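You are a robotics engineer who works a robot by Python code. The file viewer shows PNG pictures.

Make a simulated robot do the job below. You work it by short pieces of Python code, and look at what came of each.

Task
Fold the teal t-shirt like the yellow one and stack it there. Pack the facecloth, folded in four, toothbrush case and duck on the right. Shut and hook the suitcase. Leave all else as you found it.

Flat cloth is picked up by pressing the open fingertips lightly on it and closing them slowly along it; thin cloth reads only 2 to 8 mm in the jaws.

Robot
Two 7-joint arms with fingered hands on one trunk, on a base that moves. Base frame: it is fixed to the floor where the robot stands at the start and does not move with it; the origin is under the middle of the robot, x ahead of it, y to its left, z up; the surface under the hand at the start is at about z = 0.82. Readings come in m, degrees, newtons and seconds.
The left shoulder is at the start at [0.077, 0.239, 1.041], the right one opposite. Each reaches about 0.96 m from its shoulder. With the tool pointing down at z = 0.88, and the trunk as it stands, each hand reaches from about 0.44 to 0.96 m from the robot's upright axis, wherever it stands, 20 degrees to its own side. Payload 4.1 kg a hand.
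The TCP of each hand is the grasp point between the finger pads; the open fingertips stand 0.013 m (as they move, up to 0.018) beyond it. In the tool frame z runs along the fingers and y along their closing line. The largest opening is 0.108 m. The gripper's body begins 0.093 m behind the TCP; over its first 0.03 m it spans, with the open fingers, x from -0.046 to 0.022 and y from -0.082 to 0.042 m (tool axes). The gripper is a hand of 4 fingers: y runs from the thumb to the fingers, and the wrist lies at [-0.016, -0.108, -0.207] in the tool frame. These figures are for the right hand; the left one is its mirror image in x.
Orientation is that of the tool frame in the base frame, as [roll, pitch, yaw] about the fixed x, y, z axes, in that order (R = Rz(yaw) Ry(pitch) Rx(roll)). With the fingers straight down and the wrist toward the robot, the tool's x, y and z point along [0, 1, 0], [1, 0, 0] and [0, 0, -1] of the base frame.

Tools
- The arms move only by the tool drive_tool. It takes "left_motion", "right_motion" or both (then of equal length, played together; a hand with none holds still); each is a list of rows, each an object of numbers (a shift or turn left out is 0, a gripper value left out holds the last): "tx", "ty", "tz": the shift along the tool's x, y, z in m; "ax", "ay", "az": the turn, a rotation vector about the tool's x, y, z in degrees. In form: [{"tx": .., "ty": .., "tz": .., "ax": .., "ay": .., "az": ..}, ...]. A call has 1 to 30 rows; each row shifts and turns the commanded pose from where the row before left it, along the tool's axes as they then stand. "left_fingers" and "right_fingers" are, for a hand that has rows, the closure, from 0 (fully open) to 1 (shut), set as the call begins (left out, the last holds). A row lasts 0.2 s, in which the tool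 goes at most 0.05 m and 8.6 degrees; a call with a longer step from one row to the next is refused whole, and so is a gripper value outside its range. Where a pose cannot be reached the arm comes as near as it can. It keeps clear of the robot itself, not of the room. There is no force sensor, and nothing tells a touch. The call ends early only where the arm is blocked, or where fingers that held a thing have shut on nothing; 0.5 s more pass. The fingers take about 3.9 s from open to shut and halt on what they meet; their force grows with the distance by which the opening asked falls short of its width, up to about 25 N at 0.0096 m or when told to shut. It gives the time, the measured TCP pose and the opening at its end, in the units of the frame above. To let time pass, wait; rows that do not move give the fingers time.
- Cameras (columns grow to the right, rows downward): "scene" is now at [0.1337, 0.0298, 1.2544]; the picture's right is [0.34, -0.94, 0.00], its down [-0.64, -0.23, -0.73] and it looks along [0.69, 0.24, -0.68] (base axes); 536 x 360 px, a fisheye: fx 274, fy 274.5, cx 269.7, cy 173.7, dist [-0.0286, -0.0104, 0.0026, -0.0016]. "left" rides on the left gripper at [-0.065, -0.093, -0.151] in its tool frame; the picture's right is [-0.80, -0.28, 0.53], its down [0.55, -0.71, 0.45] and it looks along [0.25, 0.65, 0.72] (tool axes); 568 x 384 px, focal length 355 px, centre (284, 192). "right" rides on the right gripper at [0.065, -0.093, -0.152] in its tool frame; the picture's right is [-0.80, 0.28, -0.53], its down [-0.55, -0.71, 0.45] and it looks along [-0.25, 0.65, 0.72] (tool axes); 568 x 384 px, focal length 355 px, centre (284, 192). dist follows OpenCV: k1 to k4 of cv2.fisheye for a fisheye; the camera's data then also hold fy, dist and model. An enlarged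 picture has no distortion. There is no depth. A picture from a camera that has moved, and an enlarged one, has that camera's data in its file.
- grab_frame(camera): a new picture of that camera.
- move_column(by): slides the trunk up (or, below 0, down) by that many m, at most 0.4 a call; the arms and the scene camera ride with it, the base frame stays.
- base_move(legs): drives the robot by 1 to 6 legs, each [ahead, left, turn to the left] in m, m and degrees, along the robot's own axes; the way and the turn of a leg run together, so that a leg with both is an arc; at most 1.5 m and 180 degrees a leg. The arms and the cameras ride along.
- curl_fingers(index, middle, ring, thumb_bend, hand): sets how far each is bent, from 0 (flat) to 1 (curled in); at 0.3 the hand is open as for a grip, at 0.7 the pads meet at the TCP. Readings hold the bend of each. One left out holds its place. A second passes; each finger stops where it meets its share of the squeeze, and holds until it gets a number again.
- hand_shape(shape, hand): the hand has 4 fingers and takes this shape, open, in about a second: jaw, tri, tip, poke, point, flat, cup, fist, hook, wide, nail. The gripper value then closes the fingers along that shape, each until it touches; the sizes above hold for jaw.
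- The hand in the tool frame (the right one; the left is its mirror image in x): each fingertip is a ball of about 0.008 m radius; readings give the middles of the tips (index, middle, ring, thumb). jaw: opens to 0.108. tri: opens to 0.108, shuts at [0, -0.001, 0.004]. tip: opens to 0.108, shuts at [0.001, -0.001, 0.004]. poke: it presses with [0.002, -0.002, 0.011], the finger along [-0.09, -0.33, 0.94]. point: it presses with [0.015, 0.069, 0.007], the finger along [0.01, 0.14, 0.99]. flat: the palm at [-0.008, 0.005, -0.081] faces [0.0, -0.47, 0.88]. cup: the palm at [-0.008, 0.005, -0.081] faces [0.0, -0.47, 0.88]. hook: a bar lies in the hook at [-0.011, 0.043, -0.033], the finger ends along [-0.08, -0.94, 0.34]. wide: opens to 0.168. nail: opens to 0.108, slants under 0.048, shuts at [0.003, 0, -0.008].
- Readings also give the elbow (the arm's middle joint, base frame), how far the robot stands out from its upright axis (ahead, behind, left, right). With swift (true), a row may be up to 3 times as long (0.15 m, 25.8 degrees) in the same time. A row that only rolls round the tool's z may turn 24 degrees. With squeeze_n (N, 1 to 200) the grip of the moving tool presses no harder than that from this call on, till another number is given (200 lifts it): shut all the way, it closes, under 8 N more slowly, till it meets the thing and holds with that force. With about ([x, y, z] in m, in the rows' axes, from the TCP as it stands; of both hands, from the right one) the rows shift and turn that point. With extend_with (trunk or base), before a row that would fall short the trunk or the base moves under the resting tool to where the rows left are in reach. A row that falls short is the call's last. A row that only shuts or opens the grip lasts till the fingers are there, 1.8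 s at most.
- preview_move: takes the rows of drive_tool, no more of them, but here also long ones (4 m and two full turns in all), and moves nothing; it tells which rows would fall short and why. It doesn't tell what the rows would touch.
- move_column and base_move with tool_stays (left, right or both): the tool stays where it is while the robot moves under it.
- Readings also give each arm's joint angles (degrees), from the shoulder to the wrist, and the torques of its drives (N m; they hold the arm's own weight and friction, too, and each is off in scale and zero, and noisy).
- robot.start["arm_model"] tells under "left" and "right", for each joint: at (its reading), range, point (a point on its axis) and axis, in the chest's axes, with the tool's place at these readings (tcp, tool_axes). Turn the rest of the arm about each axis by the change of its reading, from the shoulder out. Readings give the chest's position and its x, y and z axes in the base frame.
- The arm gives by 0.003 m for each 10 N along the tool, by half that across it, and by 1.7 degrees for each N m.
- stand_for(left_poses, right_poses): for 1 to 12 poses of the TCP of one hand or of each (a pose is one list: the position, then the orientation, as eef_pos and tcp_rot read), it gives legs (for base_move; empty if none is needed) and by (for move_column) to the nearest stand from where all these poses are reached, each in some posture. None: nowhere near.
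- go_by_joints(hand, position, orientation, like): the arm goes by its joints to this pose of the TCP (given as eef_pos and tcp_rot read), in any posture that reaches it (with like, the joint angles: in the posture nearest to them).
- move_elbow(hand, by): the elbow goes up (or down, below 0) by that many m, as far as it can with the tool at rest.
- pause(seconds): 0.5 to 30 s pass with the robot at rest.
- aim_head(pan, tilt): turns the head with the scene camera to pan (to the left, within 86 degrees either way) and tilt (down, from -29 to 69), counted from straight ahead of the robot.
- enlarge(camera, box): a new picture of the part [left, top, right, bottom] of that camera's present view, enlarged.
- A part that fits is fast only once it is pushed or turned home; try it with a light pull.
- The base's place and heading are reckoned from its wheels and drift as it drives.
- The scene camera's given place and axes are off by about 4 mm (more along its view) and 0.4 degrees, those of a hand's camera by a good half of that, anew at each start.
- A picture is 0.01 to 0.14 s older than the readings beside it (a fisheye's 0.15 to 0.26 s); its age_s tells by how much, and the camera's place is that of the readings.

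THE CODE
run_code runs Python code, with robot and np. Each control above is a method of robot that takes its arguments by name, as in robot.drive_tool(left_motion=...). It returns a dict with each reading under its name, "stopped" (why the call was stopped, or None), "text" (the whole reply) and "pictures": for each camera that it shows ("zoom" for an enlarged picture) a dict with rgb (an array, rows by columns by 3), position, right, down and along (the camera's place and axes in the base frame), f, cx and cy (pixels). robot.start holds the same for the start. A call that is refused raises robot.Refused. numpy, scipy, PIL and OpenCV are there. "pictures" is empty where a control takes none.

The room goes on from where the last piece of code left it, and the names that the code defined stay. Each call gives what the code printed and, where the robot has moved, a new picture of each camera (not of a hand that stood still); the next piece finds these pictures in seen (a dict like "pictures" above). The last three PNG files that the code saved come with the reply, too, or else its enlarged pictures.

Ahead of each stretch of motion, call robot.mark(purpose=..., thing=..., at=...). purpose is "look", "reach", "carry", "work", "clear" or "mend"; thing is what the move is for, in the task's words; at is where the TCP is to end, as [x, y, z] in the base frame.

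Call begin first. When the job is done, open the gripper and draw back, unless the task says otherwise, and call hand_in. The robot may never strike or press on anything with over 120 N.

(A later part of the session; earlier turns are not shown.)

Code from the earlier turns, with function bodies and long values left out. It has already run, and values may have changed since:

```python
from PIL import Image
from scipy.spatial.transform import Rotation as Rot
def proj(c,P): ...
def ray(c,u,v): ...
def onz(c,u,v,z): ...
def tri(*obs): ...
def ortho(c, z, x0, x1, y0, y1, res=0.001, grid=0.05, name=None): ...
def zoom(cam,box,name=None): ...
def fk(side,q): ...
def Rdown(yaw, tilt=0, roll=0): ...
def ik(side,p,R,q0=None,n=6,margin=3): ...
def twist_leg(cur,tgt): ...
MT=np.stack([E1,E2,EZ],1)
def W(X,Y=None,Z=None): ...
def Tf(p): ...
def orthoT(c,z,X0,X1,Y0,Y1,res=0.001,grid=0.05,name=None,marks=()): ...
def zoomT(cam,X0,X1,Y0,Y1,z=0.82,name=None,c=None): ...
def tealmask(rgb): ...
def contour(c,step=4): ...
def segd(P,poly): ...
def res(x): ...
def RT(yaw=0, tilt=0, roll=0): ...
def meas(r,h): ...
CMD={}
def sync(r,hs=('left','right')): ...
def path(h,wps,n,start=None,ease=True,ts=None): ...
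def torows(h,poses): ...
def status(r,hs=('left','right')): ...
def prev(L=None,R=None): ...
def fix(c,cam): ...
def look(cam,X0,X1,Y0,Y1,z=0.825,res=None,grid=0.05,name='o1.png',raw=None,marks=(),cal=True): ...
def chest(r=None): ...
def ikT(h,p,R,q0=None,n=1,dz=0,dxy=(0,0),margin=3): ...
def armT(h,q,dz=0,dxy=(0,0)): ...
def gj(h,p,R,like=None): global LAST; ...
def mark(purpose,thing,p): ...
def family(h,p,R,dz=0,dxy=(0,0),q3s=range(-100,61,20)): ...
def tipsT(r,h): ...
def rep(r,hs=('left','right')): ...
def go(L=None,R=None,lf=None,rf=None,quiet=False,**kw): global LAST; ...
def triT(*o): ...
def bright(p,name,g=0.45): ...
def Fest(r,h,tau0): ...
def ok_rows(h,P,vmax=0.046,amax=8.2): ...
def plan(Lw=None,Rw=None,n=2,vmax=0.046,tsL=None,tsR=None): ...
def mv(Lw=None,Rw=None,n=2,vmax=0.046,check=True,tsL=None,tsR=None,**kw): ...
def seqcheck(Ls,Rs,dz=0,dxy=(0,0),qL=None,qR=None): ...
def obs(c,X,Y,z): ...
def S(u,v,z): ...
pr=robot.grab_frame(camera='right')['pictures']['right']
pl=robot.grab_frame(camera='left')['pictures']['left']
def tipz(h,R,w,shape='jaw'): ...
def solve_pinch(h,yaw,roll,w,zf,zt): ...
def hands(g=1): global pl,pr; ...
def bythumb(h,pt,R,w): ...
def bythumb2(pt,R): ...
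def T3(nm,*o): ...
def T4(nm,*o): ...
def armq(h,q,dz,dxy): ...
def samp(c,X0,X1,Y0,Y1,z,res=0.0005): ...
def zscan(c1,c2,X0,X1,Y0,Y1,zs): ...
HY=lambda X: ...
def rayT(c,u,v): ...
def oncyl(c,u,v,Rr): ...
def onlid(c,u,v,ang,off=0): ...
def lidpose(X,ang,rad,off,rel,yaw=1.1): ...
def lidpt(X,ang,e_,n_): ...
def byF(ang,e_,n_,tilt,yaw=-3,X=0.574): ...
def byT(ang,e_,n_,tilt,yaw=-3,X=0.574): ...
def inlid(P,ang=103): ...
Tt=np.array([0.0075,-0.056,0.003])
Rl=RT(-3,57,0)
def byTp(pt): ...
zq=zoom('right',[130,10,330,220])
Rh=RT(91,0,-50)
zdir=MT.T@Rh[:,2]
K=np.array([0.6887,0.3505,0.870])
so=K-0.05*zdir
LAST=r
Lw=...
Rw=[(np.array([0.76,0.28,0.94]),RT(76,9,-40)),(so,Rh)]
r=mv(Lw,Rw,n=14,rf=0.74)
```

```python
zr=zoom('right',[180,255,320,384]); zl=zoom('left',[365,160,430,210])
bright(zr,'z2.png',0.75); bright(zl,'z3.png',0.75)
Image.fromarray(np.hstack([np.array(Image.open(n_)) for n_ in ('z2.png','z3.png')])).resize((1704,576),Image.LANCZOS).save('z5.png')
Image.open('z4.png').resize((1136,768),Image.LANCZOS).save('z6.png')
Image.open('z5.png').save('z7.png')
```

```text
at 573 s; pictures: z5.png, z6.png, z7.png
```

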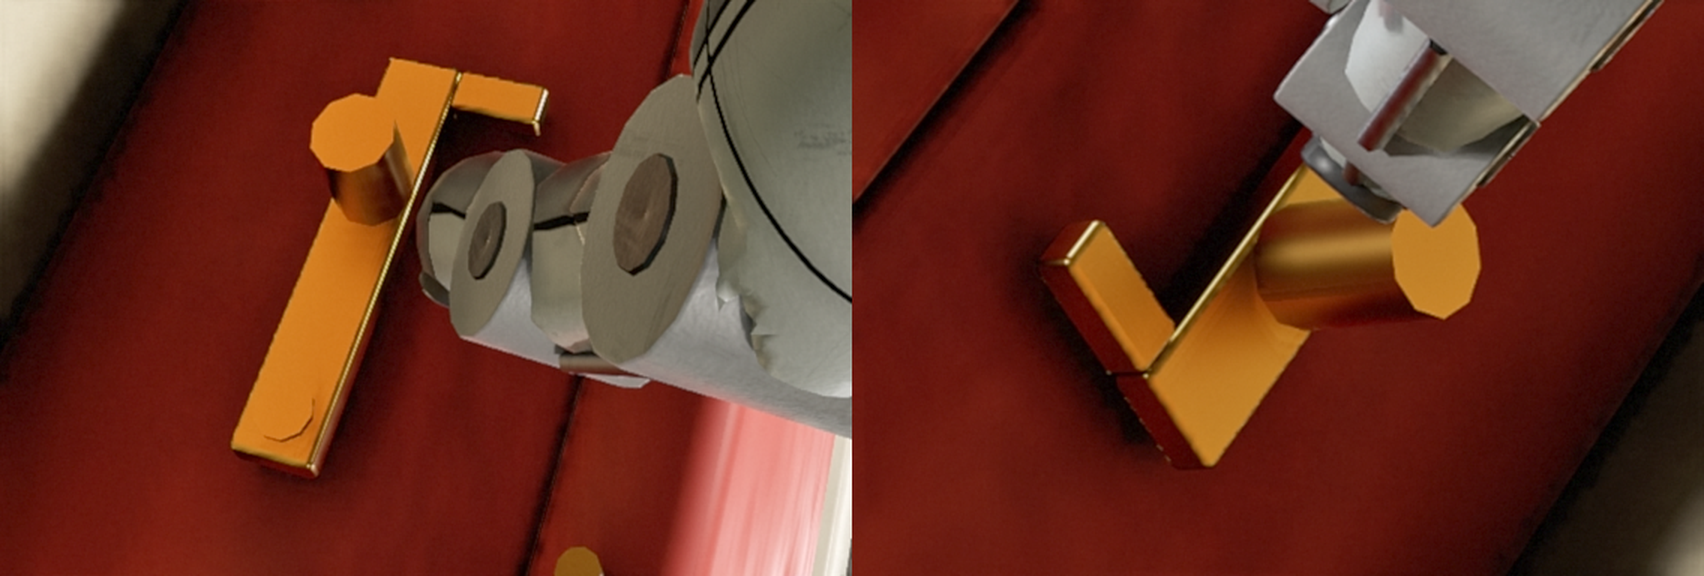

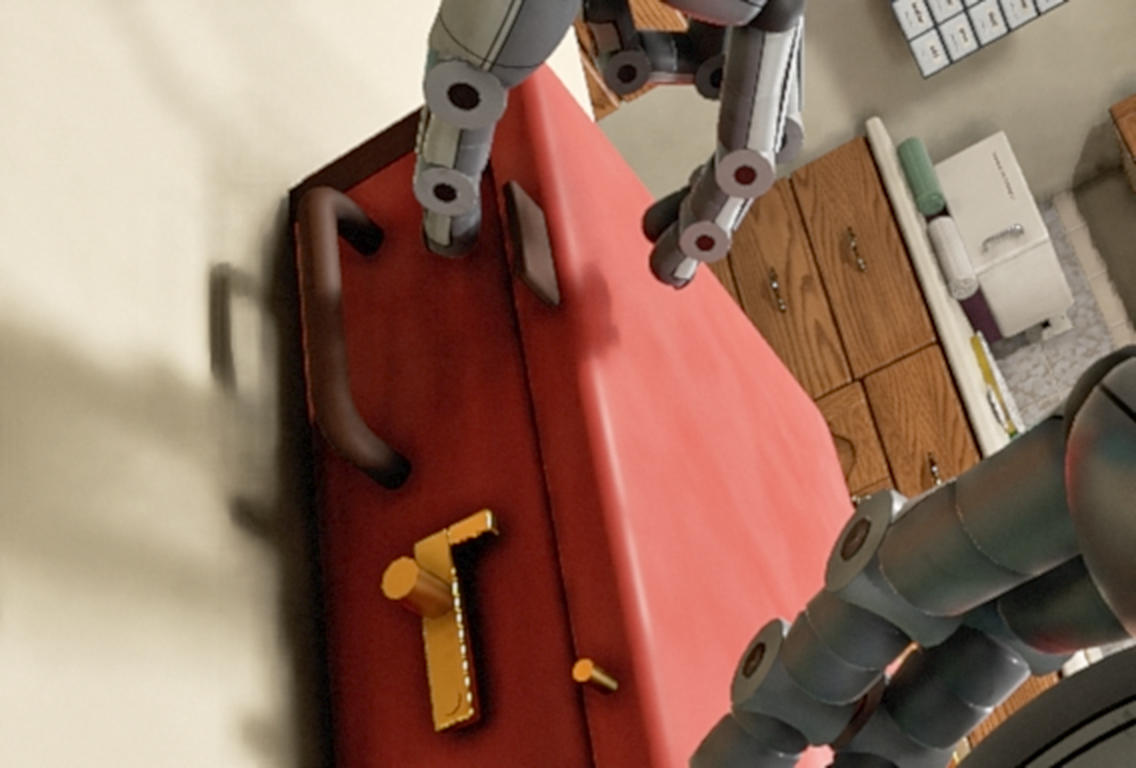

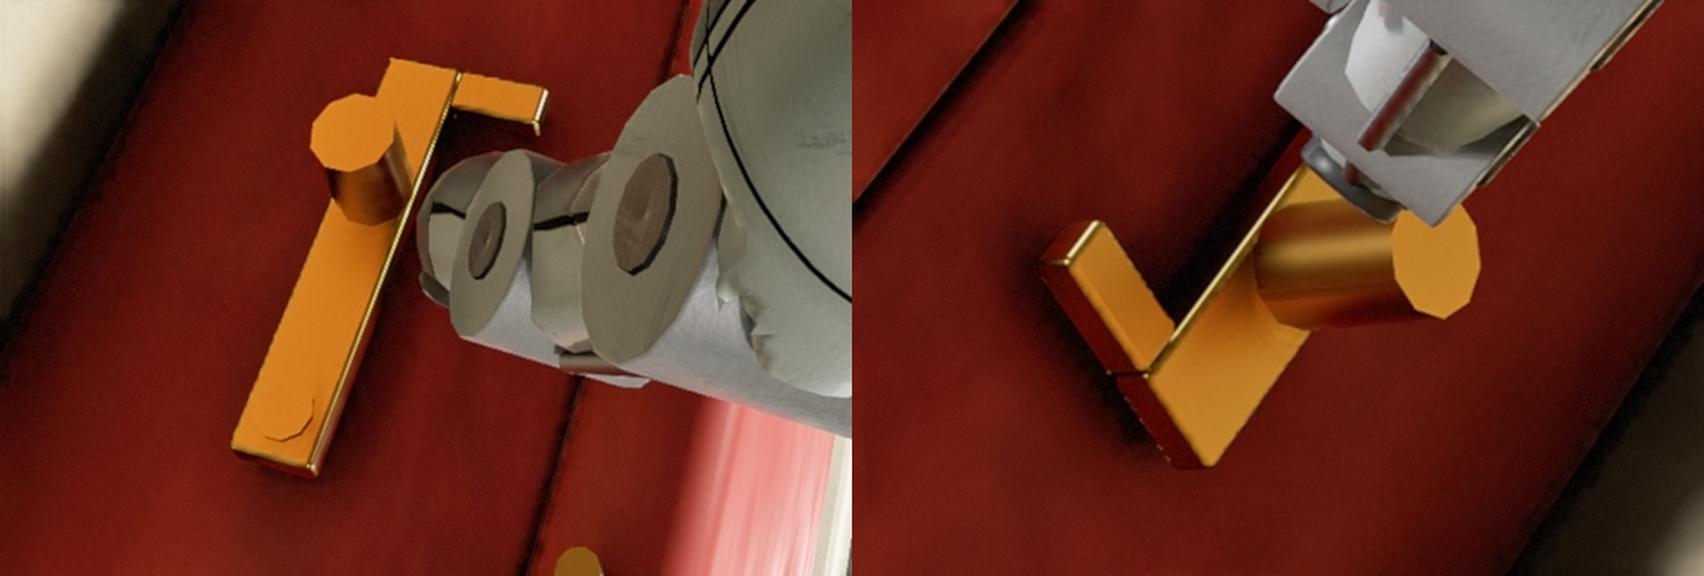

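```python
import inspect
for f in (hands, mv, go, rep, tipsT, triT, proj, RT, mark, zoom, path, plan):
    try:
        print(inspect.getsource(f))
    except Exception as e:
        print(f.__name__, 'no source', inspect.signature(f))
print(status())
print(so, K, zdir)
hands()
```

```text
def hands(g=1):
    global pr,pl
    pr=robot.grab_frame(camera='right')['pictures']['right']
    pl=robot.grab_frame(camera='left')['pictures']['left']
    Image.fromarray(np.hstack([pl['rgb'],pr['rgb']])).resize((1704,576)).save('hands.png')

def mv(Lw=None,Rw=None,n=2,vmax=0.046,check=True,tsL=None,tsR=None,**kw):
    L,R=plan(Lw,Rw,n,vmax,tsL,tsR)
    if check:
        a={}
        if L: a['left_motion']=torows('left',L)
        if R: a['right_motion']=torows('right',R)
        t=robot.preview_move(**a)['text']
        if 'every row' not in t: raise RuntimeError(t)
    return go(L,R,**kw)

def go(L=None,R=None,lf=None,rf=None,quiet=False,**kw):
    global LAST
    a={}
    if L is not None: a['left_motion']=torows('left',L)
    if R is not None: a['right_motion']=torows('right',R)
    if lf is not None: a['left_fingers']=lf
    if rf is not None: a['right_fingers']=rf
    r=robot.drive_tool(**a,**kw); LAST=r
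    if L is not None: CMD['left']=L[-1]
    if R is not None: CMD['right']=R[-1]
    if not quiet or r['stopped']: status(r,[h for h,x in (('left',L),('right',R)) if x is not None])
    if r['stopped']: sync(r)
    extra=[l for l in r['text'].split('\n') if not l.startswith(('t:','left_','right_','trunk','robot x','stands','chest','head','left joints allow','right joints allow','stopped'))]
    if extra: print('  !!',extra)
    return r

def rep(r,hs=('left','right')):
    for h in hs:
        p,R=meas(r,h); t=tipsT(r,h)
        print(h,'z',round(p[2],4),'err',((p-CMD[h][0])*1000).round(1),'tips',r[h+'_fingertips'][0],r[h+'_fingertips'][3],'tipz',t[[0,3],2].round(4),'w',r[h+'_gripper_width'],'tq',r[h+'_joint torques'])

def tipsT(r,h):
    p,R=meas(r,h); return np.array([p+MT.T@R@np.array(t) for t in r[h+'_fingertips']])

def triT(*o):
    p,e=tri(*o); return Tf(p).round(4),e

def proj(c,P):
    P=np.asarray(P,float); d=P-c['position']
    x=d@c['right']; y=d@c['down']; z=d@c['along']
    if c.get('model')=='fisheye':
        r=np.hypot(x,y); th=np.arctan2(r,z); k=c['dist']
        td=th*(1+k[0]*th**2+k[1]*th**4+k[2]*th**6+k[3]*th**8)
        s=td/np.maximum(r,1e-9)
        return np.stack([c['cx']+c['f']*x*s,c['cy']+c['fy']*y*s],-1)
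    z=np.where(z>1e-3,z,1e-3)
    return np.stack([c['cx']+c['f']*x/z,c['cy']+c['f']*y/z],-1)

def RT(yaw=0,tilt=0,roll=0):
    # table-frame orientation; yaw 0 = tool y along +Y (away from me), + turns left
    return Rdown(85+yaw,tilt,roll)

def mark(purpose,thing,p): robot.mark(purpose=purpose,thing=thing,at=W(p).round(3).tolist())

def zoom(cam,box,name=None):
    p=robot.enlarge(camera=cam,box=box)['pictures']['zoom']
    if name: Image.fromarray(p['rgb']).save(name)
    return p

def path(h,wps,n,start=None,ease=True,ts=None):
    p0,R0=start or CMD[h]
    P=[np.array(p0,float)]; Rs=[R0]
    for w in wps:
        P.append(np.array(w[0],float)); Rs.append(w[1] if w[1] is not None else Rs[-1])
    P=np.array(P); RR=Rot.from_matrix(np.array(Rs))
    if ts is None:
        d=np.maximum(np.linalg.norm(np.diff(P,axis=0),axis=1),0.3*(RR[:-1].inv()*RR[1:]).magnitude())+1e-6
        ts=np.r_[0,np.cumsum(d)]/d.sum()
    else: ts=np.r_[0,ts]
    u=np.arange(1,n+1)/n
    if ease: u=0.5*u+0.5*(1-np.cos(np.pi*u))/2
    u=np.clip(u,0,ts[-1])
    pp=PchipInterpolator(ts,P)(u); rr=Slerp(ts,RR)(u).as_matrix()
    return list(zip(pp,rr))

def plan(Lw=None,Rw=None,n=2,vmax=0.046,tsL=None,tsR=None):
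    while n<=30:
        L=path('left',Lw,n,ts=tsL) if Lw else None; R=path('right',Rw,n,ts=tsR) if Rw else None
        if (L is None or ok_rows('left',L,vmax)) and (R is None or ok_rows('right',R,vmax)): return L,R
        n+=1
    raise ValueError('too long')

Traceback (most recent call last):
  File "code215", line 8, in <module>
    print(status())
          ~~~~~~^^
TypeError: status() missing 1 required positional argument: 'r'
at 573 s; pictures: none, as the robot has not moved
```

```python
status(LAST,['left','right'])
print(so, K, zdir)
hands()
def over(p,pts,name,s=2):
    from PIL import ImageDraw
    im=Image.fromarray(p['rgb']).resize((p['rgb'].shape[1]*s,p['rgb'].shape[0]*s),Image.BICUBIC)
    d=ImageDraw.Draw(im)
    for q in pts:
        u=(proj(p,W(np.array(q)))+0.5)*s-0.5
        d.ellipse([u[0]-3,u[1]-3,u[0]+3,u[1]+3],outline=(255,0,0))
    im.save(name)
pts=[(0.6887,0.345,0.870),(0.6887,0.3615,0.870),(0.722,0.3615,0.870),(0.724,0.358,0.917),(0.667,0.3615,0.870)]
over(pr,pts,'or.png'); over(pl,pts,'ol.png')
```

```text
t 573.4 stopped None chest 1.171
  left T [0.5013 0.2503 0.9695] err [ 1.3  0.3 -0.5] rot [-0.   0.  -0.1] w 0.0537 elbow [ 0.08 -0.01  1.24] q [60.0, 95.0, -94.8, 136.0, -35.5, -27.8, 118.5]
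  right T [0.6904 0.3127 0.9029] err [1.  0.5 0.8] rot [-0.  -0.   0.1] w 0.0286 elbow [1.1  0.07 1.18] q [82.0, 43.1, -105.7, 113.5, -7.1, -30.1, 37.7]
[0.68936847 0.31220361 0.90213938] [0.6887 0.3505 0.87  ] [-0.01336932  0.76592777 -0.64278761]
at 573 s; pictures: hands.png, or.png, ol.png
```

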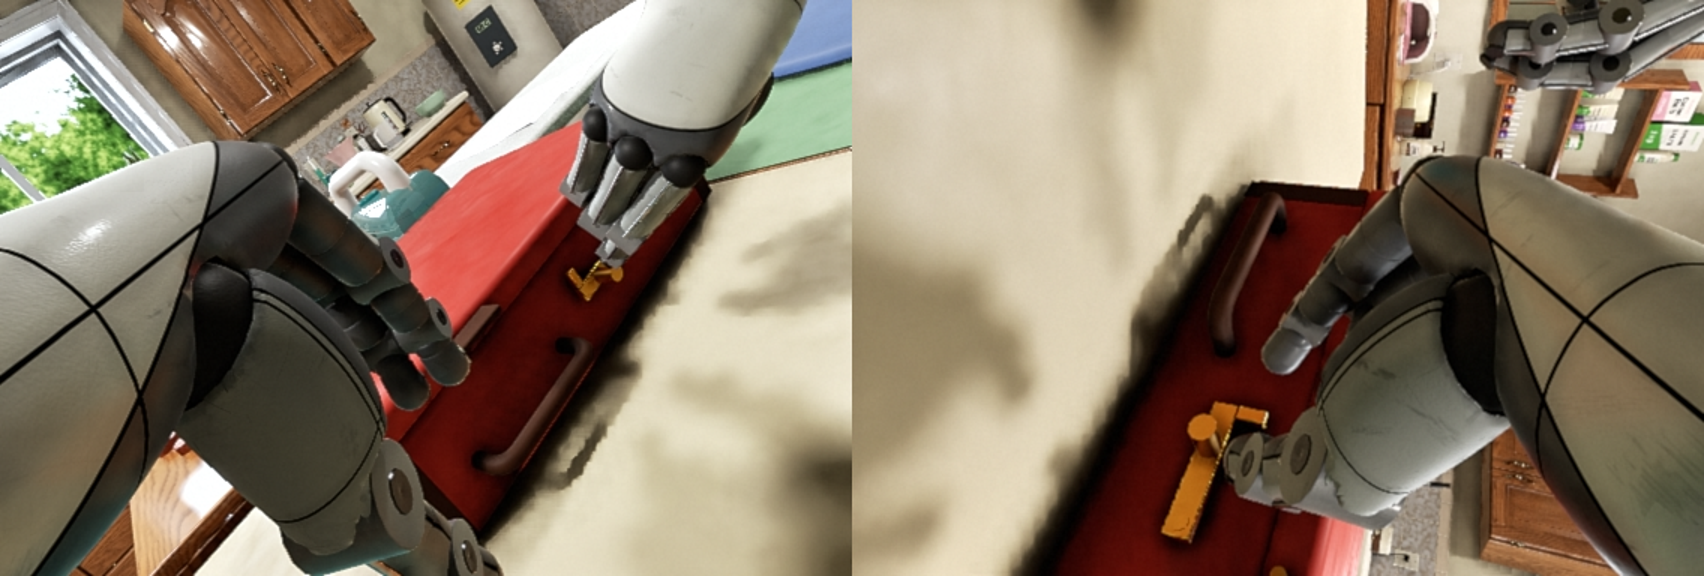

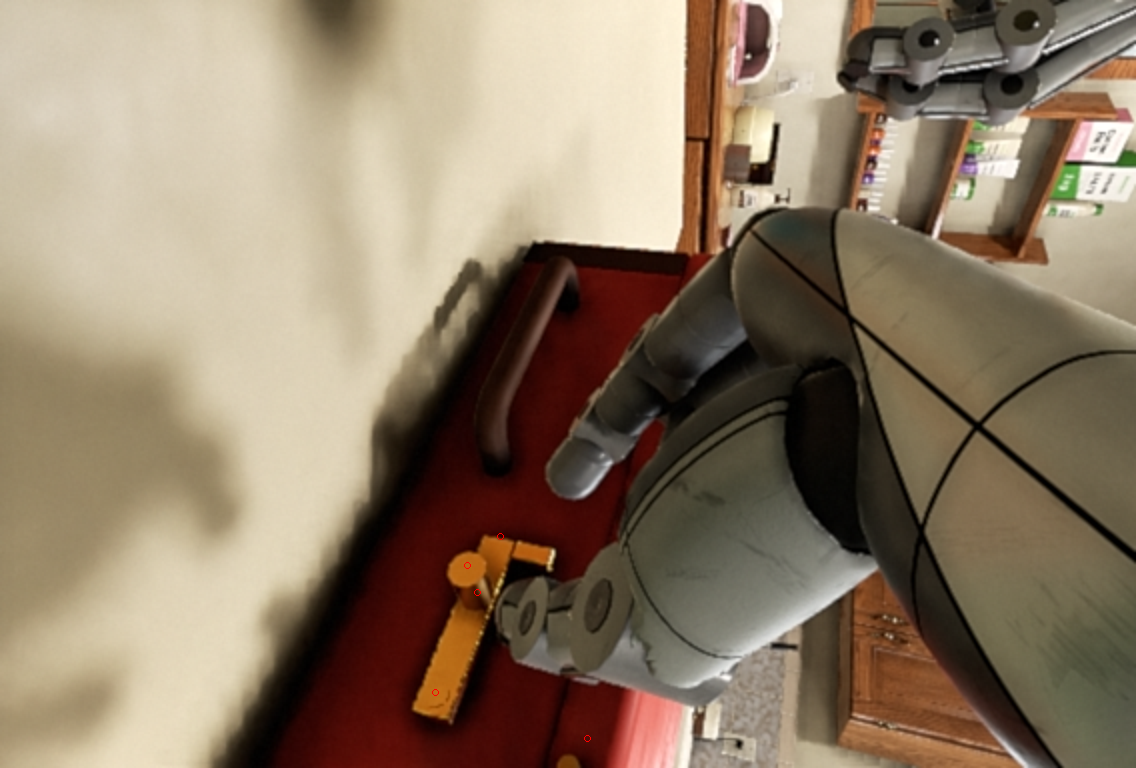

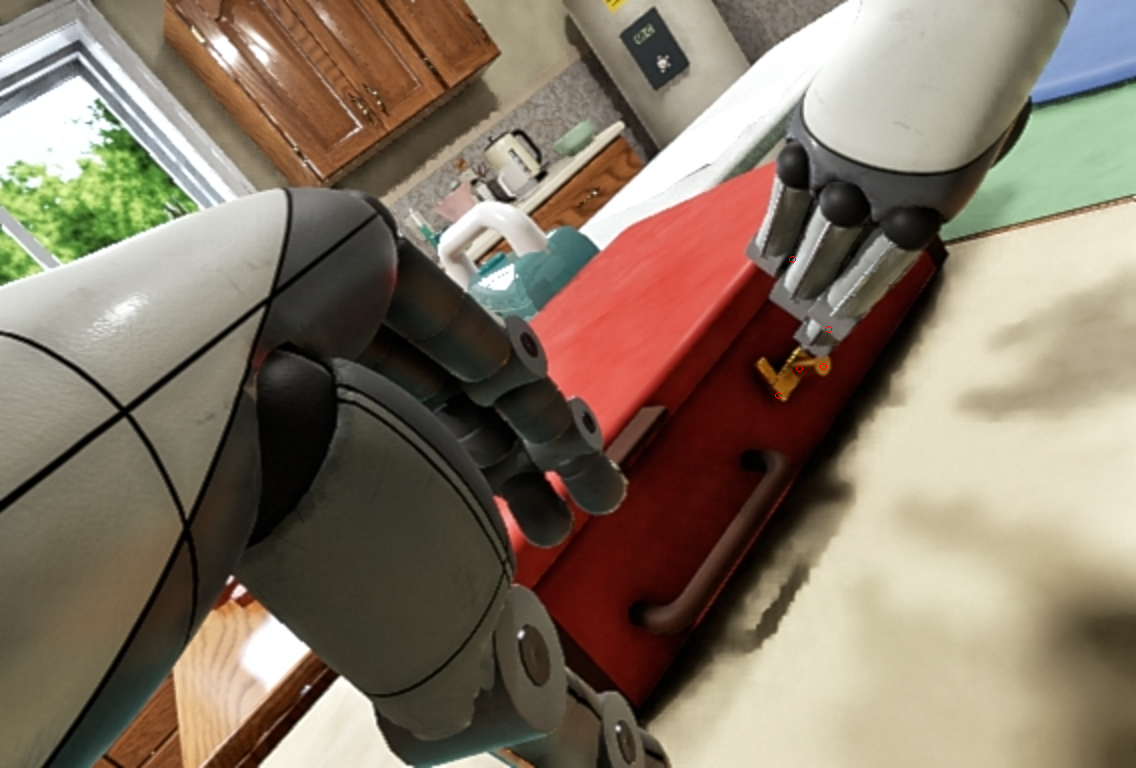

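```python
print(LAST['right_fingertips'])
t=tipsT(LAST,'right'); print(t.round(4))
p,R=meas(LAST,'right')
adv=(K-0.004*zdir)-CMD['right'][0]; print('adv',adv, adv@zdir)
print((t+adv).round(4))
print(triT((zr,578/1.5,568/1.5),(zq,583/2,672/2)))
print(triT((zr,352/1.5,132/1.5),(zq,400/2,578/2),(zl,(1436-852)/1.5,258/1.5)))
print(triT((zr,288/1.5,418/1.5),(zq,452/2,700/2)))
z1=zoom('right',[170,240,330,384],'z1.png')
z2=zoom('left',[330,90,490,230],'z2.png')
```

```text
[[0.001, 0.0217, 0.0045], [-0.0089, -0.0045, -0.0504], [-0.0262, -0.0066, -0.0604], [-0.0007, -0.0225, 0.0032]]
[[0.6686 0.3151 0.8993]
 [0.6955 0.2799 0.9421]
 [0.6976 0.2833 0.9618]
 [0.7128 0.3159 0.9013]]
adv [-0.00061499  0.03523268 -0.02956823] 0.04600000000000005
[[0.668  0.3503 0.8697]
 [0.6949 0.3151 0.9125]
 [0.697  0.3186 0.9322]
 [0.7122 0.3512 0.8718]]
(array([0.7323, 0.3594, 0.9127]), [0.0014, 0.0014])
(array([0.69  , 0.3463, 0.8693]), [0.0009, 0.0012, 0.0004])
(array([0.7239, 0.3603, 0.8713]), [0.0007, 0.0007])
at 573 s; pictures: z1.png, z2.png
```

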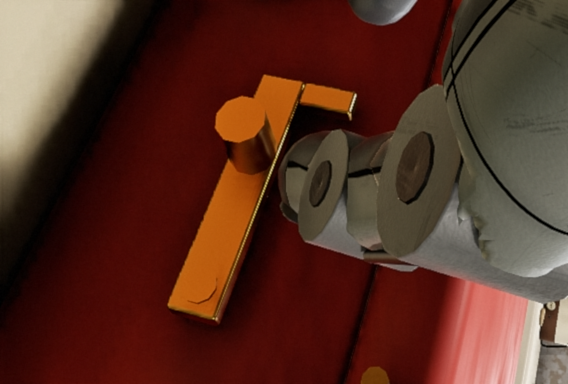

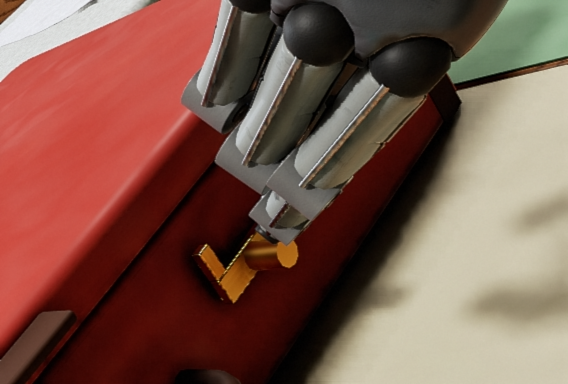

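```python
def onY(c,u,v,Y):
    o=Tf(c['position']); d=Tf(c['position']+ray(c,u,v))-o
    return (o+d*(Y-o[1])/d[1]).round(4)
for Y in (0.354,0.357,0.3605):
    print(Y,'peg',onY(z1,374,379,Y),onY(zq,583/2,672/2,Y))
for Y in (0.3605,0.362):
    print(Y,'pivot',onY(z1,202,290,Y),onY(zq,226,350,Y),'tipcorner',onY(z1,264,75,Y),onY(z1,304,83,Y),onY(z1,354,94,Y),onY(z1,350,113,Y))
print(triT((z1,240,118),(z2,287,254)))
print(triT((z1,264,75),(z2,233,302)), triT((z1,354,94),(z2,199,252)))
sc=robot.grab_frame(camera='scene')['pictures']['scene']
Image.fromarray(sc['rgb']).resize((1072,720)).save('sc.png')
print(proj(sc,W(np.array([0.724,0.358,0.917]))))
```

```text
0.354 peg [0.7327 0.354  0.9145] [0.7368 0.354  0.9148]
0.357 peg [0.7319 0.357  0.914 ] [0.7349 0.357  0.9131]
0.3605 peg [0.7309 0.3605 0.9133] [0.7327 0.3605 0.9112]
0.3605 pivot [0.7234 0.3605 0.8719] [0.7241 0.3605 0.8706] tipcorner [0.669  0.3605 0.8652] [0.6689 0.3605 0.8762] [0.6691 0.3605 0.8897] [0.6745 0.3605 0.8903]
0.362 pivot [0.723  0.362  0.8713] [0.7231 0.362  0.8696] tipcorner [0.6682 0.362  0.8646] [0.6681 0.362  0.8757] [0.6683 0.362  0.8892] [0.6737 0.362  0.8899]
(array([0.6894, 0.3461, 0.8699]), [0.0001, 0.0001])
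(array([0.6682, 0.3623, 0.8648]), [0.0004, 0.0004]) (array([0.6685, 0.3622, 0.89  ]), [0.0008, 0.0008])
[255.96527479 156.65744486]
at 573 s; pictures: sc.png
```

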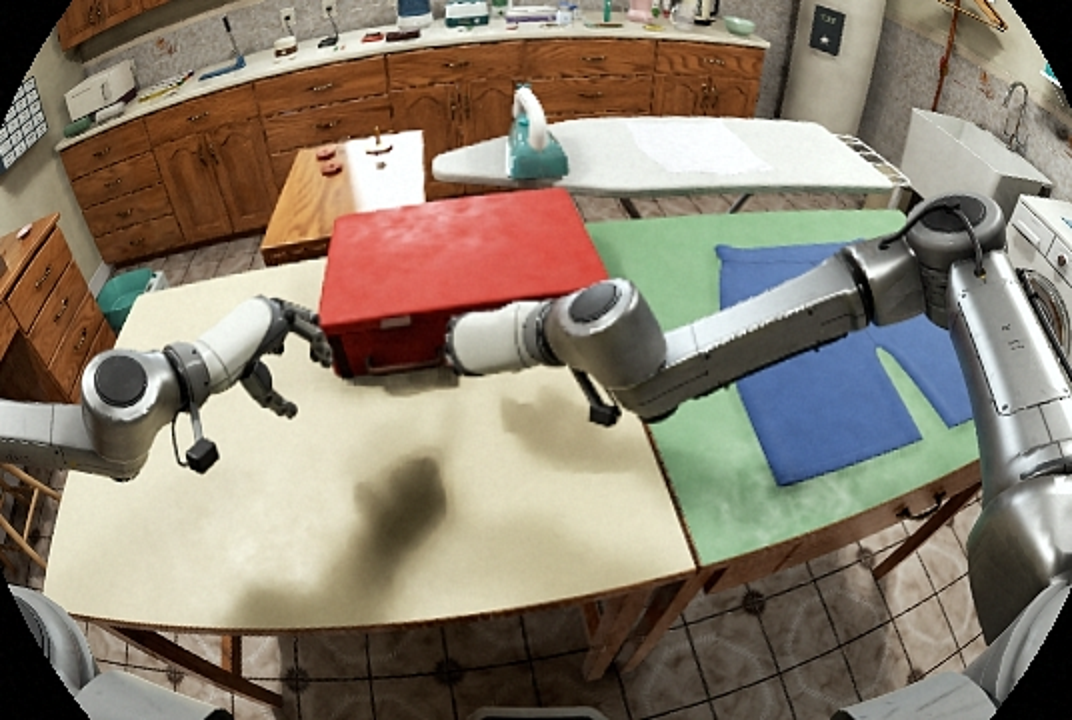

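```python
K=np.array([0.6890,0.3512,0.8697])
g0=K-0.004*zdir
mark('reach','suitcase hook',g0)
r=mv(None,[(g0,Rh)],n=4)
print(tipsT(r,'right').round(4))
z1=zoom('right',[150,200,370,384],'z1.png')
z2=zoom('left',[330,110,490,250],'z2.png')
```

```text
t 574.6 stopped None chest 1.171
  right T [0.6895 0.3464 0.873 ] err [ 0.5 -1.7  0.7] rot [0.2 0.1 0.1] w 0.0289 elbow [1.09 0.08 1.14] q [78.2, 39.9, -103.7, 104.3, -8.2, -24.8, 36.5]
[[0.6678 0.3489 0.8693]
 [0.6945 0.3137 0.9123]
 [0.6965 0.3172 0.9319]
 [0.7116 0.3498 0.8723]]
at 575 s; pictures: scene, right, z1.png, z2.png
```

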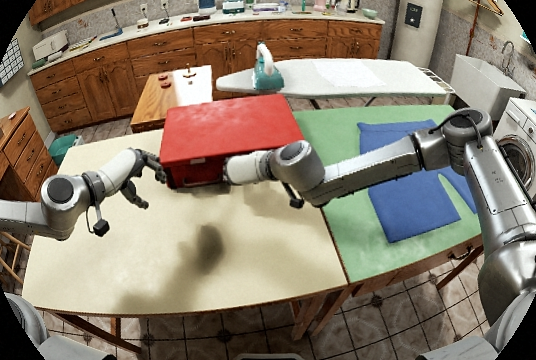

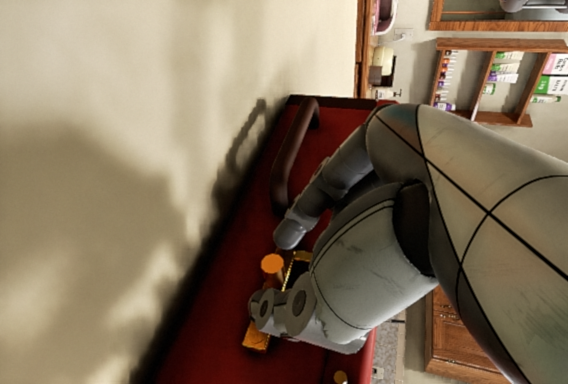

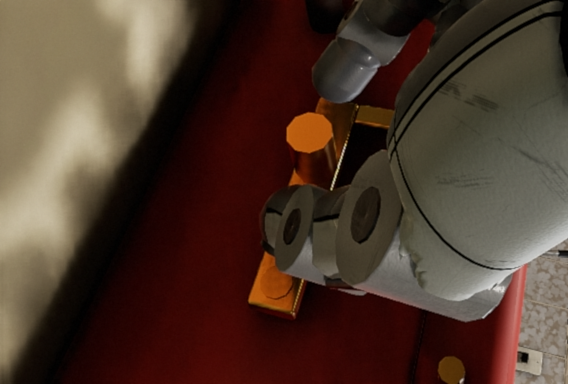

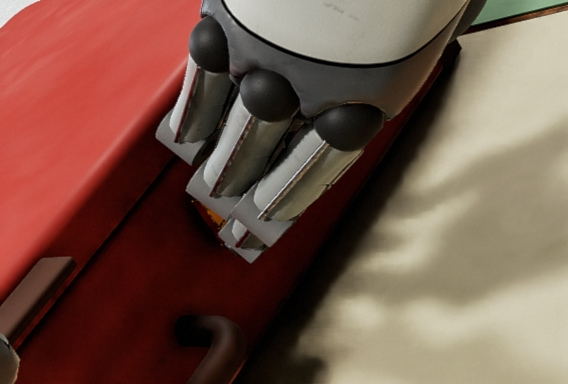

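```python
g1=g0+np.array([0,0.0018,-0.0007])
mark('reach','suitcase hook',g1)
r=go(None,[(g1,Rh)]*7,rf=1.0,squeeze_n=6)
rep(r,['right'])
print(tipsT(r,'right').round(4))
z1=zoom('right',[150,200,370,384],'z1.png')
```

```text
t 576.8 stopped None chest 1.171
  right T [0.6899 0.349  0.8715] err [ 0.9 -1.  -0.1] rot [0.  0.2 0.2] w 0.01 elbow [1.09 0.08 1.14] q [78.1, 39.7, -103.5, 103.8, -8.1, -24.5, 36.5]
right z 0.8715 err [ 0.9 -1.  -0.1] tips [0.0014, 0.0114, 0.0039] [0.0003, -0.0119, 0.0033] tipz [0.8679 0.8691] w 0.01 tq [21.5, 5.97, 12.13, 0.15, -0.74, -0.48, -0.02]
[[0.6785 0.3509 0.8679]
 [0.6947 0.3118 0.9141]
 [0.6968 0.3173 0.934 ]
 [0.7018 0.3515 0.8691]]
at 577 s; pictures: scene, right, z1.png
```

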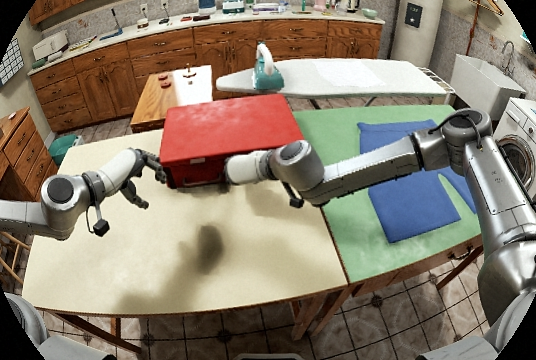

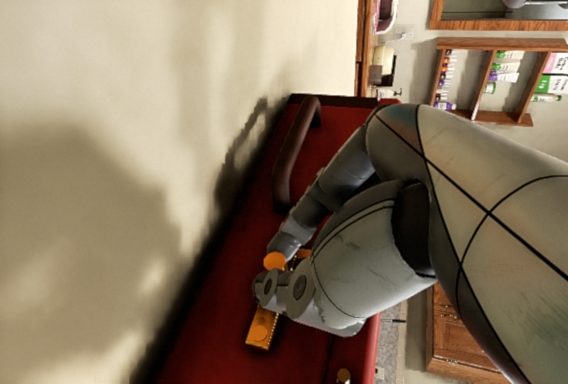

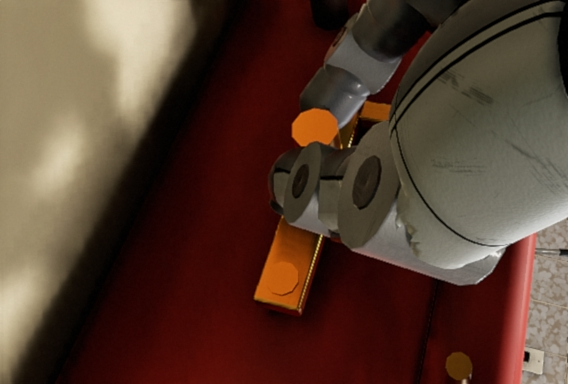

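```python
print('peg',triT((z1,459,365),(zq,583/2,672/2),(zr,578/1.5,568/1.5)))
print('pivot',triT((z1,283,277),(zq,226,350),(zr,288/1.5,418/1.5)))
Kc=g1+0.004*zdir
Yb=W(np.array([0,1,0.]))-W(np.array([0,0,0.]))
def arcpose(th,rho=0.0337):
    a=np.radians(th); k=Kc+np.array([rho*(1-np.cos(a)),0,rho*np.sin(a)])
    Rr=Rot.from_rotvec(Yb*np.radians(20*th/90)).as_matrix()@Rh
    zt=Tf(W(np.zeros(3))+Rr[:,2])
    return (k-0.004*zt,Rr)
print([ (arcpose(t)[0].round(4)) for t in (0,45,90)], Tf(W(np.zeros(3))+arcpose(90)[1][:,1]).round(3))
rows=[arcpose(t) for t in (4,11,19,28,37,46,54,60,66,74,82,90)]
t=robot.preview_move(right_motion=torows('right',rows))['text']; print(t)
if 'every row' in t:
    mark('work','suitcase hook',arcpose(90)[0])
    r=go(None,rows[:8]); rep(r,['right'])
    z1=zoom('right',[150,180,400,384],'z1.png')
    z2=zoom('left',[330,90,490,230],'z2.png')
```

```text
peg (array([0.7321, 0.3587, 0.9132]), [0.0009, 0.0019, 0.001])
pivot (array([0.7229, 0.3611, 0.8708]), [0.0011, 0.001, 0.0007])
[array([0.6891, 0.3499, 0.8716]), array([0.6994, 0.3499, 0.8954]), array([0.7236, 0.3499, 0.9051])] [-0.94  -0.017  0.342]
every row is in reach
right fingertips at the last pose, as now bent (base frame): [[1.21, 0.201, 0.906], [1.238, 0.159, 0.944], [1.247, 0.163, 0.961], [1.232, 0.2, 0.9]]
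t 578.9 stopped None chest 1.171
  right T [0.7057 0.3496 0.9019] err [-0.8 -0.3  1.2] rot [-0.3  0.1 -0.2] w 0.0073 elbow [1.13 0.03 1.08] q [64.8, 44.8, -87.6, 103.3, -15.9, -14.1, 38.5]
right z 0.9019 err [-0.8 -0.3  1.2] tips [0.0007, 0.0116, 0.0049] [0.0009, -0.0099, 0.0027] tipz [0.901  0.8973] w 0.0073 tq [17.67, 9.14, 10.65, 1.63, -0.1, -0.59, 0.13]
at 579 s; pictures: scene, right, z1.png, z2.png
```

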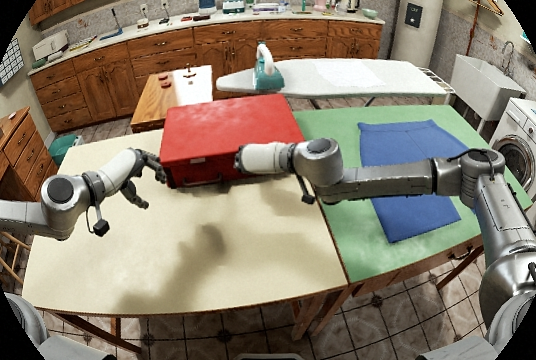

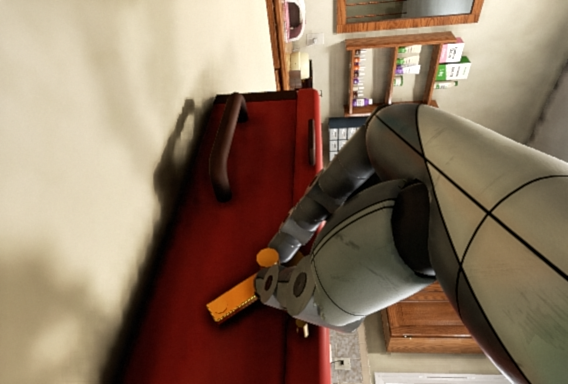

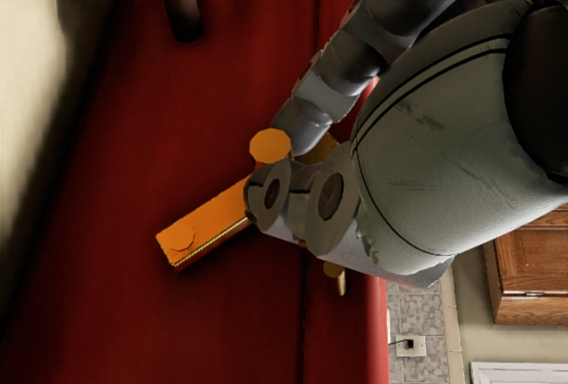

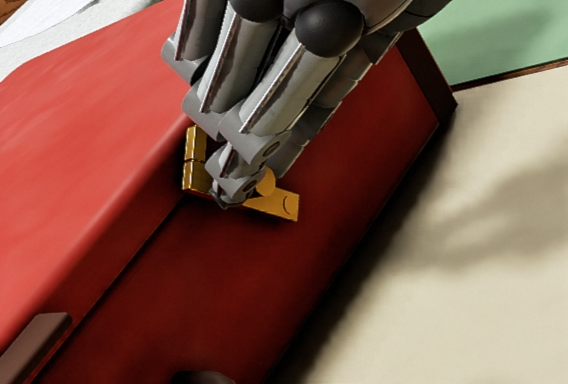

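```python
k,e=triT((z1,270,146),(z2,263,183)); print(k,e, onY(z1,270,146,0.346))
print(np.degrees(np.arctan2(k[2]-0.8705,0.723-k[0])), np.hypot(k[2]-0.8705,0.723-k[0]))
print(tipsT(r,'right').round(4), tipsT(r,'right')[[0,3]].mean(0))
```

```text
[0.7011 0.3489 0.896 ] [0.0003, 0.0003] [0.7033 0.346  0.8969]
49.34323995168931 0.03361339018903032
[[0.6935 0.3526 0.901 ]
 [0.7206 0.3074 0.9468]
 [0.7263 0.3124 0.9648]
 [0.7147 0.3514 0.8973]] [0.70412067 0.35200729 0.89913379]
at 579 s; pictures: none, as the robot has not moved
```

```python
rows=[(arcpose(t)[0]+np.array([0,0.0003,-0.001]),arcpose(t)[1]) for t in (65,72,79,85,90)]
mark('work','suitcase hook',rows[-1][0])
r=go(None,rows); rep(r,['right'])
print(tipsT(r,'right').round(4))
z1=zoom('right',[150,180,400,384],'z1.png')
z2=zoom('left',[330,90,490,230],'z2.png')
```

```text
t 580.5 stopped None chest 1.171
  right T [0.7228 0.3495 0.9082] err [-0.8 -0.7  4.1] rot [-0.5 -0.2 -0.1] w 0.0073 elbow [1.15 0.   1.04] q [55.5, 45.5, -77.4, 101.9, -19.1, -7.5, 37.9]
right z 0.9082 err [-0.8 -0.7  4.1] tips [0.0013, 0.0124, 0.0053] [0.0011, -0.0087, 0.0017] tipz [0.9084 0.9034] w 0.0073 tq [14.12, 9.25, 7.07, 0.94, 0.25, -0.4, 0.1]
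[[0.7096 0.3525 0.9084]
 [0.7429 0.3071 0.9508]
 [0.7506 0.3119 0.968 ]
 [0.7303 0.3503 0.9034]]
at 580 s; pictures: scene, right, z1.png, z2.png
```

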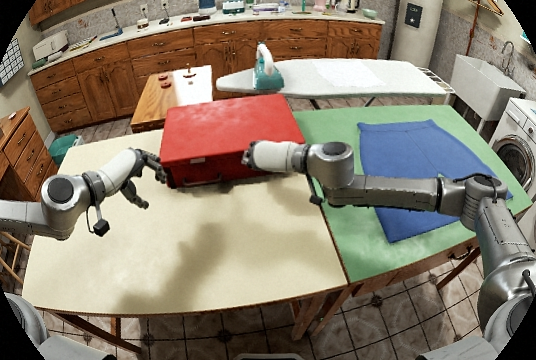

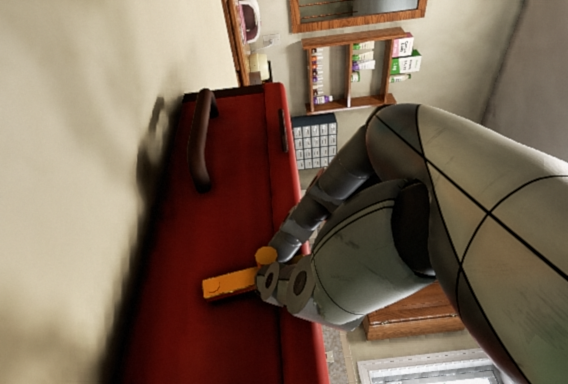

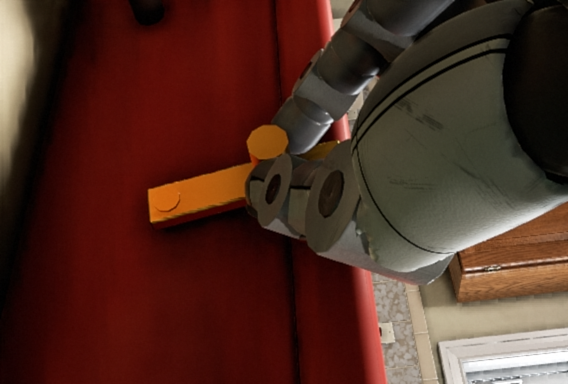

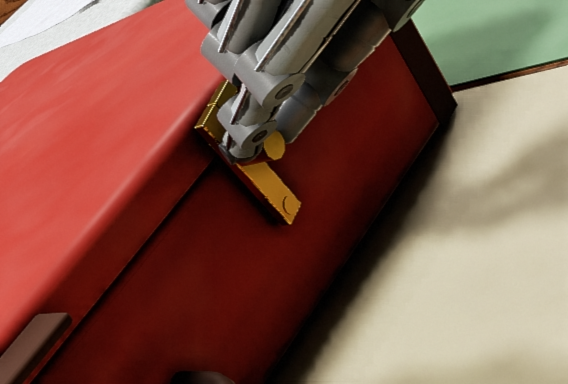

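```python
k,e=triT((z1,266,142),(z2,274,146)); pv,e2=triT((z1,167,200),(z2,285,205)); print(k,e,pv,e2)
print(np.degrees(np.arctan2(k[2]-pv[2],pv[0]-k[0])))
a=onY(z1,148,190,0.362); b=onY(z1,250,163,0.362); print(a,b,np.degrees(np.arctan2(b[2]-a[2],a[0]-b[0])))
a=onY(z2,291,223,0.362); b=onY(z2,202,128,0.362); print(a,b,np.degrees(np.arctan2(b[2]-a[2],a[0]-b[0])))
z3=zoom('left',[370,105,430,180],'z3.png')
print(r['text'])
```

```text
[0.7162 0.3488 0.9021] [0.0001, 0.0001] [0.7211 0.3656 0.8704] [0.0005, 0.0005]
81.21309649317614
[0.7191 0.362  0.8649] [0.7135 0.362  0.8954] 79.59599739224389
[0.7148 0.362  0.866 ] [0.7034 0.362  0.9242] 78.91743053697039
t: 580.5
left_eef_pos: [0.9908, 0.1175, 0.9697]
left_tcp_rot: [149.9, 0.0, 135.1]
left_gripper_width: 0.0537
left_shape: fingers
left_bend: [0.68, 0.68, 0.95, 0.36]
left_fingertips: [[-0.009, 0.0103, 0.0041], [0.0085, 0.0103, 0.0045], [0.0266, -0.0077, -0.0603], [0.007, -0.0574, 0.0015]]
left_joint angles: [60.0, 94.9, -94.8, 135.8, -35.6, -27.8, 118.6]
left_joint torques: [7.81, 10.21, 5.44, 1.67, -0.24, -0.53, 0.03]
left_elbow: [0.552, -0.11, 1.234]
right_eef_pos: [1.2205, 0.1972, 0.9082]
right_tcp_rot: [149.8, 46.6, -116.4]
right_gripper_width: 0.0073
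right_shape: tip
right_bend: [0.65, 1.0, 1.0, 0.68]
right_fingertips: [[0.0013, 0.0124, 0.0053], [-0.0088, -0.0031, -0.0627], [-0.0264, -0.0045, -0.0711], [0.0011, -0.0087, 0.0017]]
right_joint angles: [55.5, 45.5, -77.4, 101.9, -19.1, -7.5, 37.9]
right_joint torques: [14.12, 9.25, 7.07, 0.94, 0.25, -0.4, 0.1]
right_elbow: [1.613, -0.186, 1.041]
right joints allow a turn about the tool's z of: [90.0, -140.0]
trunk travel left (down, up): [-0.677, 0.263]
robot x, y, heading: [1.0885, -0.4419, 74.9]
stands out: [0.67, 0.29, 0.69, 0.51]
chest position: [1.0882, -0.4395, 1.171]
chest axes: [[0.2551, 0.9669, -0.0024], [-0.9669, 0.2551, -0.0013], [-0.0006, 0.0027, 1.0]]
head pan, tilt: [0.0, 45.0]
at 580 s; pictures: z3.png
```

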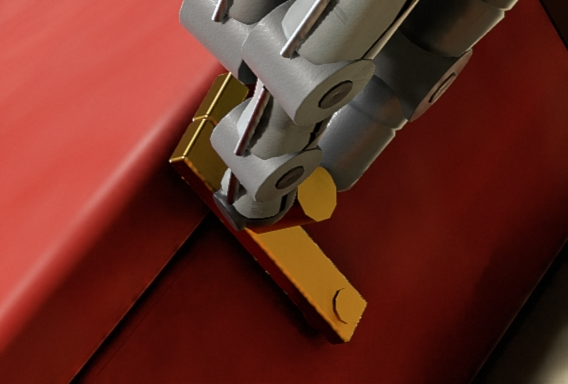

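```python
p0,R0=CMD['right']
rows=[(p0+np.array([d,0,0]),R0) for d in (0.002,0.0045,0.0065)]
mark('work','suitcase hook',rows[-1][0])
r=go(None,rows); rep(r,['right'])
print(tipsT(r,'right').round(4))
z1=zoom('right',[150,180,400,384],'z1.png')
z3=zoom('left',[370,105,430,180],'z3.png')
```

```text
t 581.6 stopped None chest 1.171
  right T [0.7283 0.35   0.9089] err [-1.9 -0.2  4.8] rot [-0.6 -0.1 -0.1] w 0.0092 elbow [ 1.15 -0.    1.04] q [55.1, 46.1, -76.9, 101.9, -19.1, -6.7, 37.7]
right z 0.9089 err [-1.9 -0.2  4.8] tips [0.0005, 0.0133, 0.0046] [0.0011, -0.0087, 0.0017] tipz [0.9104 0.9041] w 0.0092 tq [13.04, 10.64, 6.37, 0.97, 0.45, -0.42, 0.05]
[[0.7146 0.3529 0.9104]
 [0.7485 0.3076 0.9515]
 [0.7563 0.3125 0.9687]
 [0.7357 0.3508 0.9041]]
at 582 s; pictures: scene, right, z1.png, z3.png
```

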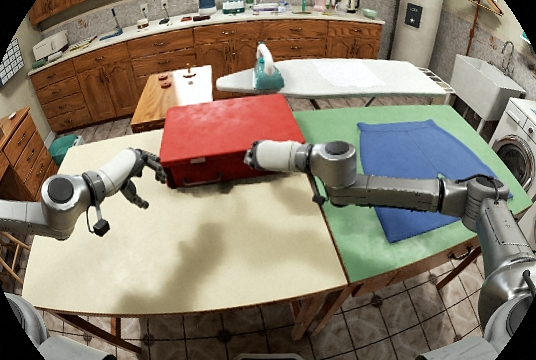

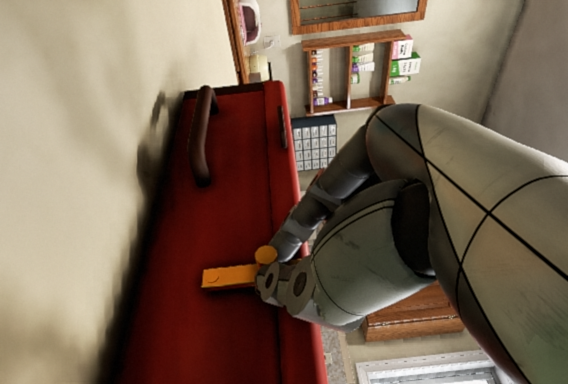

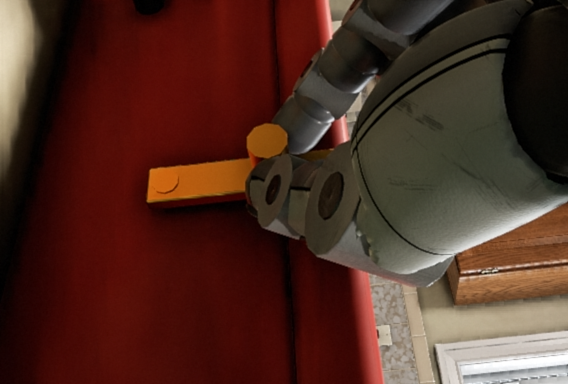

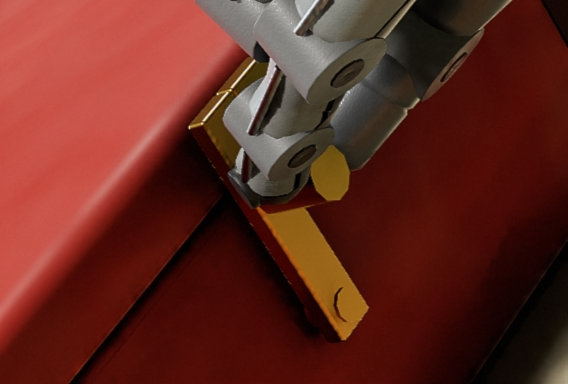

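```python
k,e=triT((z1,266,140),(z3,331,173)); print(k,e)
a=onY(z1,149,169,0.362); b=onY(z1,248,159,0.362); print(a,b,np.degrees(np.arctan2(b[2]-a[2],a[0]-b[0])))
a=onY(z3,346,340,0.362); b=onY(z3,202,124,0.362); print(a,b,np.degrees(np.arctan2(b[2]-a[2],a[0]-b[0])))
print('seam',onY(z3,72,383,0.369),onY(z3,220,200,0.369), onY(z1,274,10,0.369),onY(z1,297,380,0.369))
print('pivot',onY(z1,167,181,0.3612))
```

```text
[0.7218 0.348  0.9032] [0.0002, 0.0002]
[0.7175 0.362  0.8656] [0.7177 0.362  0.8958] 90.37943670141894
[0.7137 0.362  0.8665] [0.7131 0.362  0.9265] 89.42706130231647
seam [0.653  0.369  0.9077] [0.7123 0.369  0.9084] [0.6454 0.369  0.9054] [0.7785 0.369  0.9064]
pivot [0.723  0.3612 0.8718]
at 582 s; pictures: none, as the robot has not moved
```

```python
p0,R0=CMD['right']
zt=Tf(W(np.zeros(3))+R0[:,2]); print(zt)
back=np.array([0.25,-0.9,0.35]); back/=np.linalg.norm(back)
p0b=p0+np.array([-0.002,0,0.001])
rows=[(p0+np.array([-0.001,0,0.0005]),R0),(p0b,R0),(p0b,R0),(p0b,R0)]+[(p0b+back*d,R0) for d in (0.006,0.018,0.038,0.062,0.08)]
t=robot.preview_move(right_motion=torows('right',rows))['text']; print(t)
if 'every row' in t:
    mark('clear','suitcase hook',rows[-1][0])
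    r=go(None,rows,rf=0.72)
    z1=zoom('right',[100,170,400,384],'z1.png')
    z3=zoom('left',[370,105,430,180],'z3.png')
    z2=zoom('left',[250,60,520,370],'z2.png')
```

```text
[-0.23240936  0.76592777 -0.5994502 ]
every row is in reach
right fingertips at the last pose, as now bent (base frame): [[1.227, 0.127, 0.935], [1.256, 0.08, 0.977], [1.264, 0.085, 0.994], [1.248, 0.124, 0.928]]
t 583.9 stopped None chest 1.17
  right T [0.7489 0.278  0.9331] err [ 0.7 -0.  -0.1] rot [-0.1 -0.1 -0.1] w 0.03 elbow [ 1.19 -0.04  1.07] q [55.0, 55.6, -80.0, 117.4, -22.8, -14.1, 42.2]
at 584 s; pictures: scene, right, z1.png, z3.png, z2.png
```

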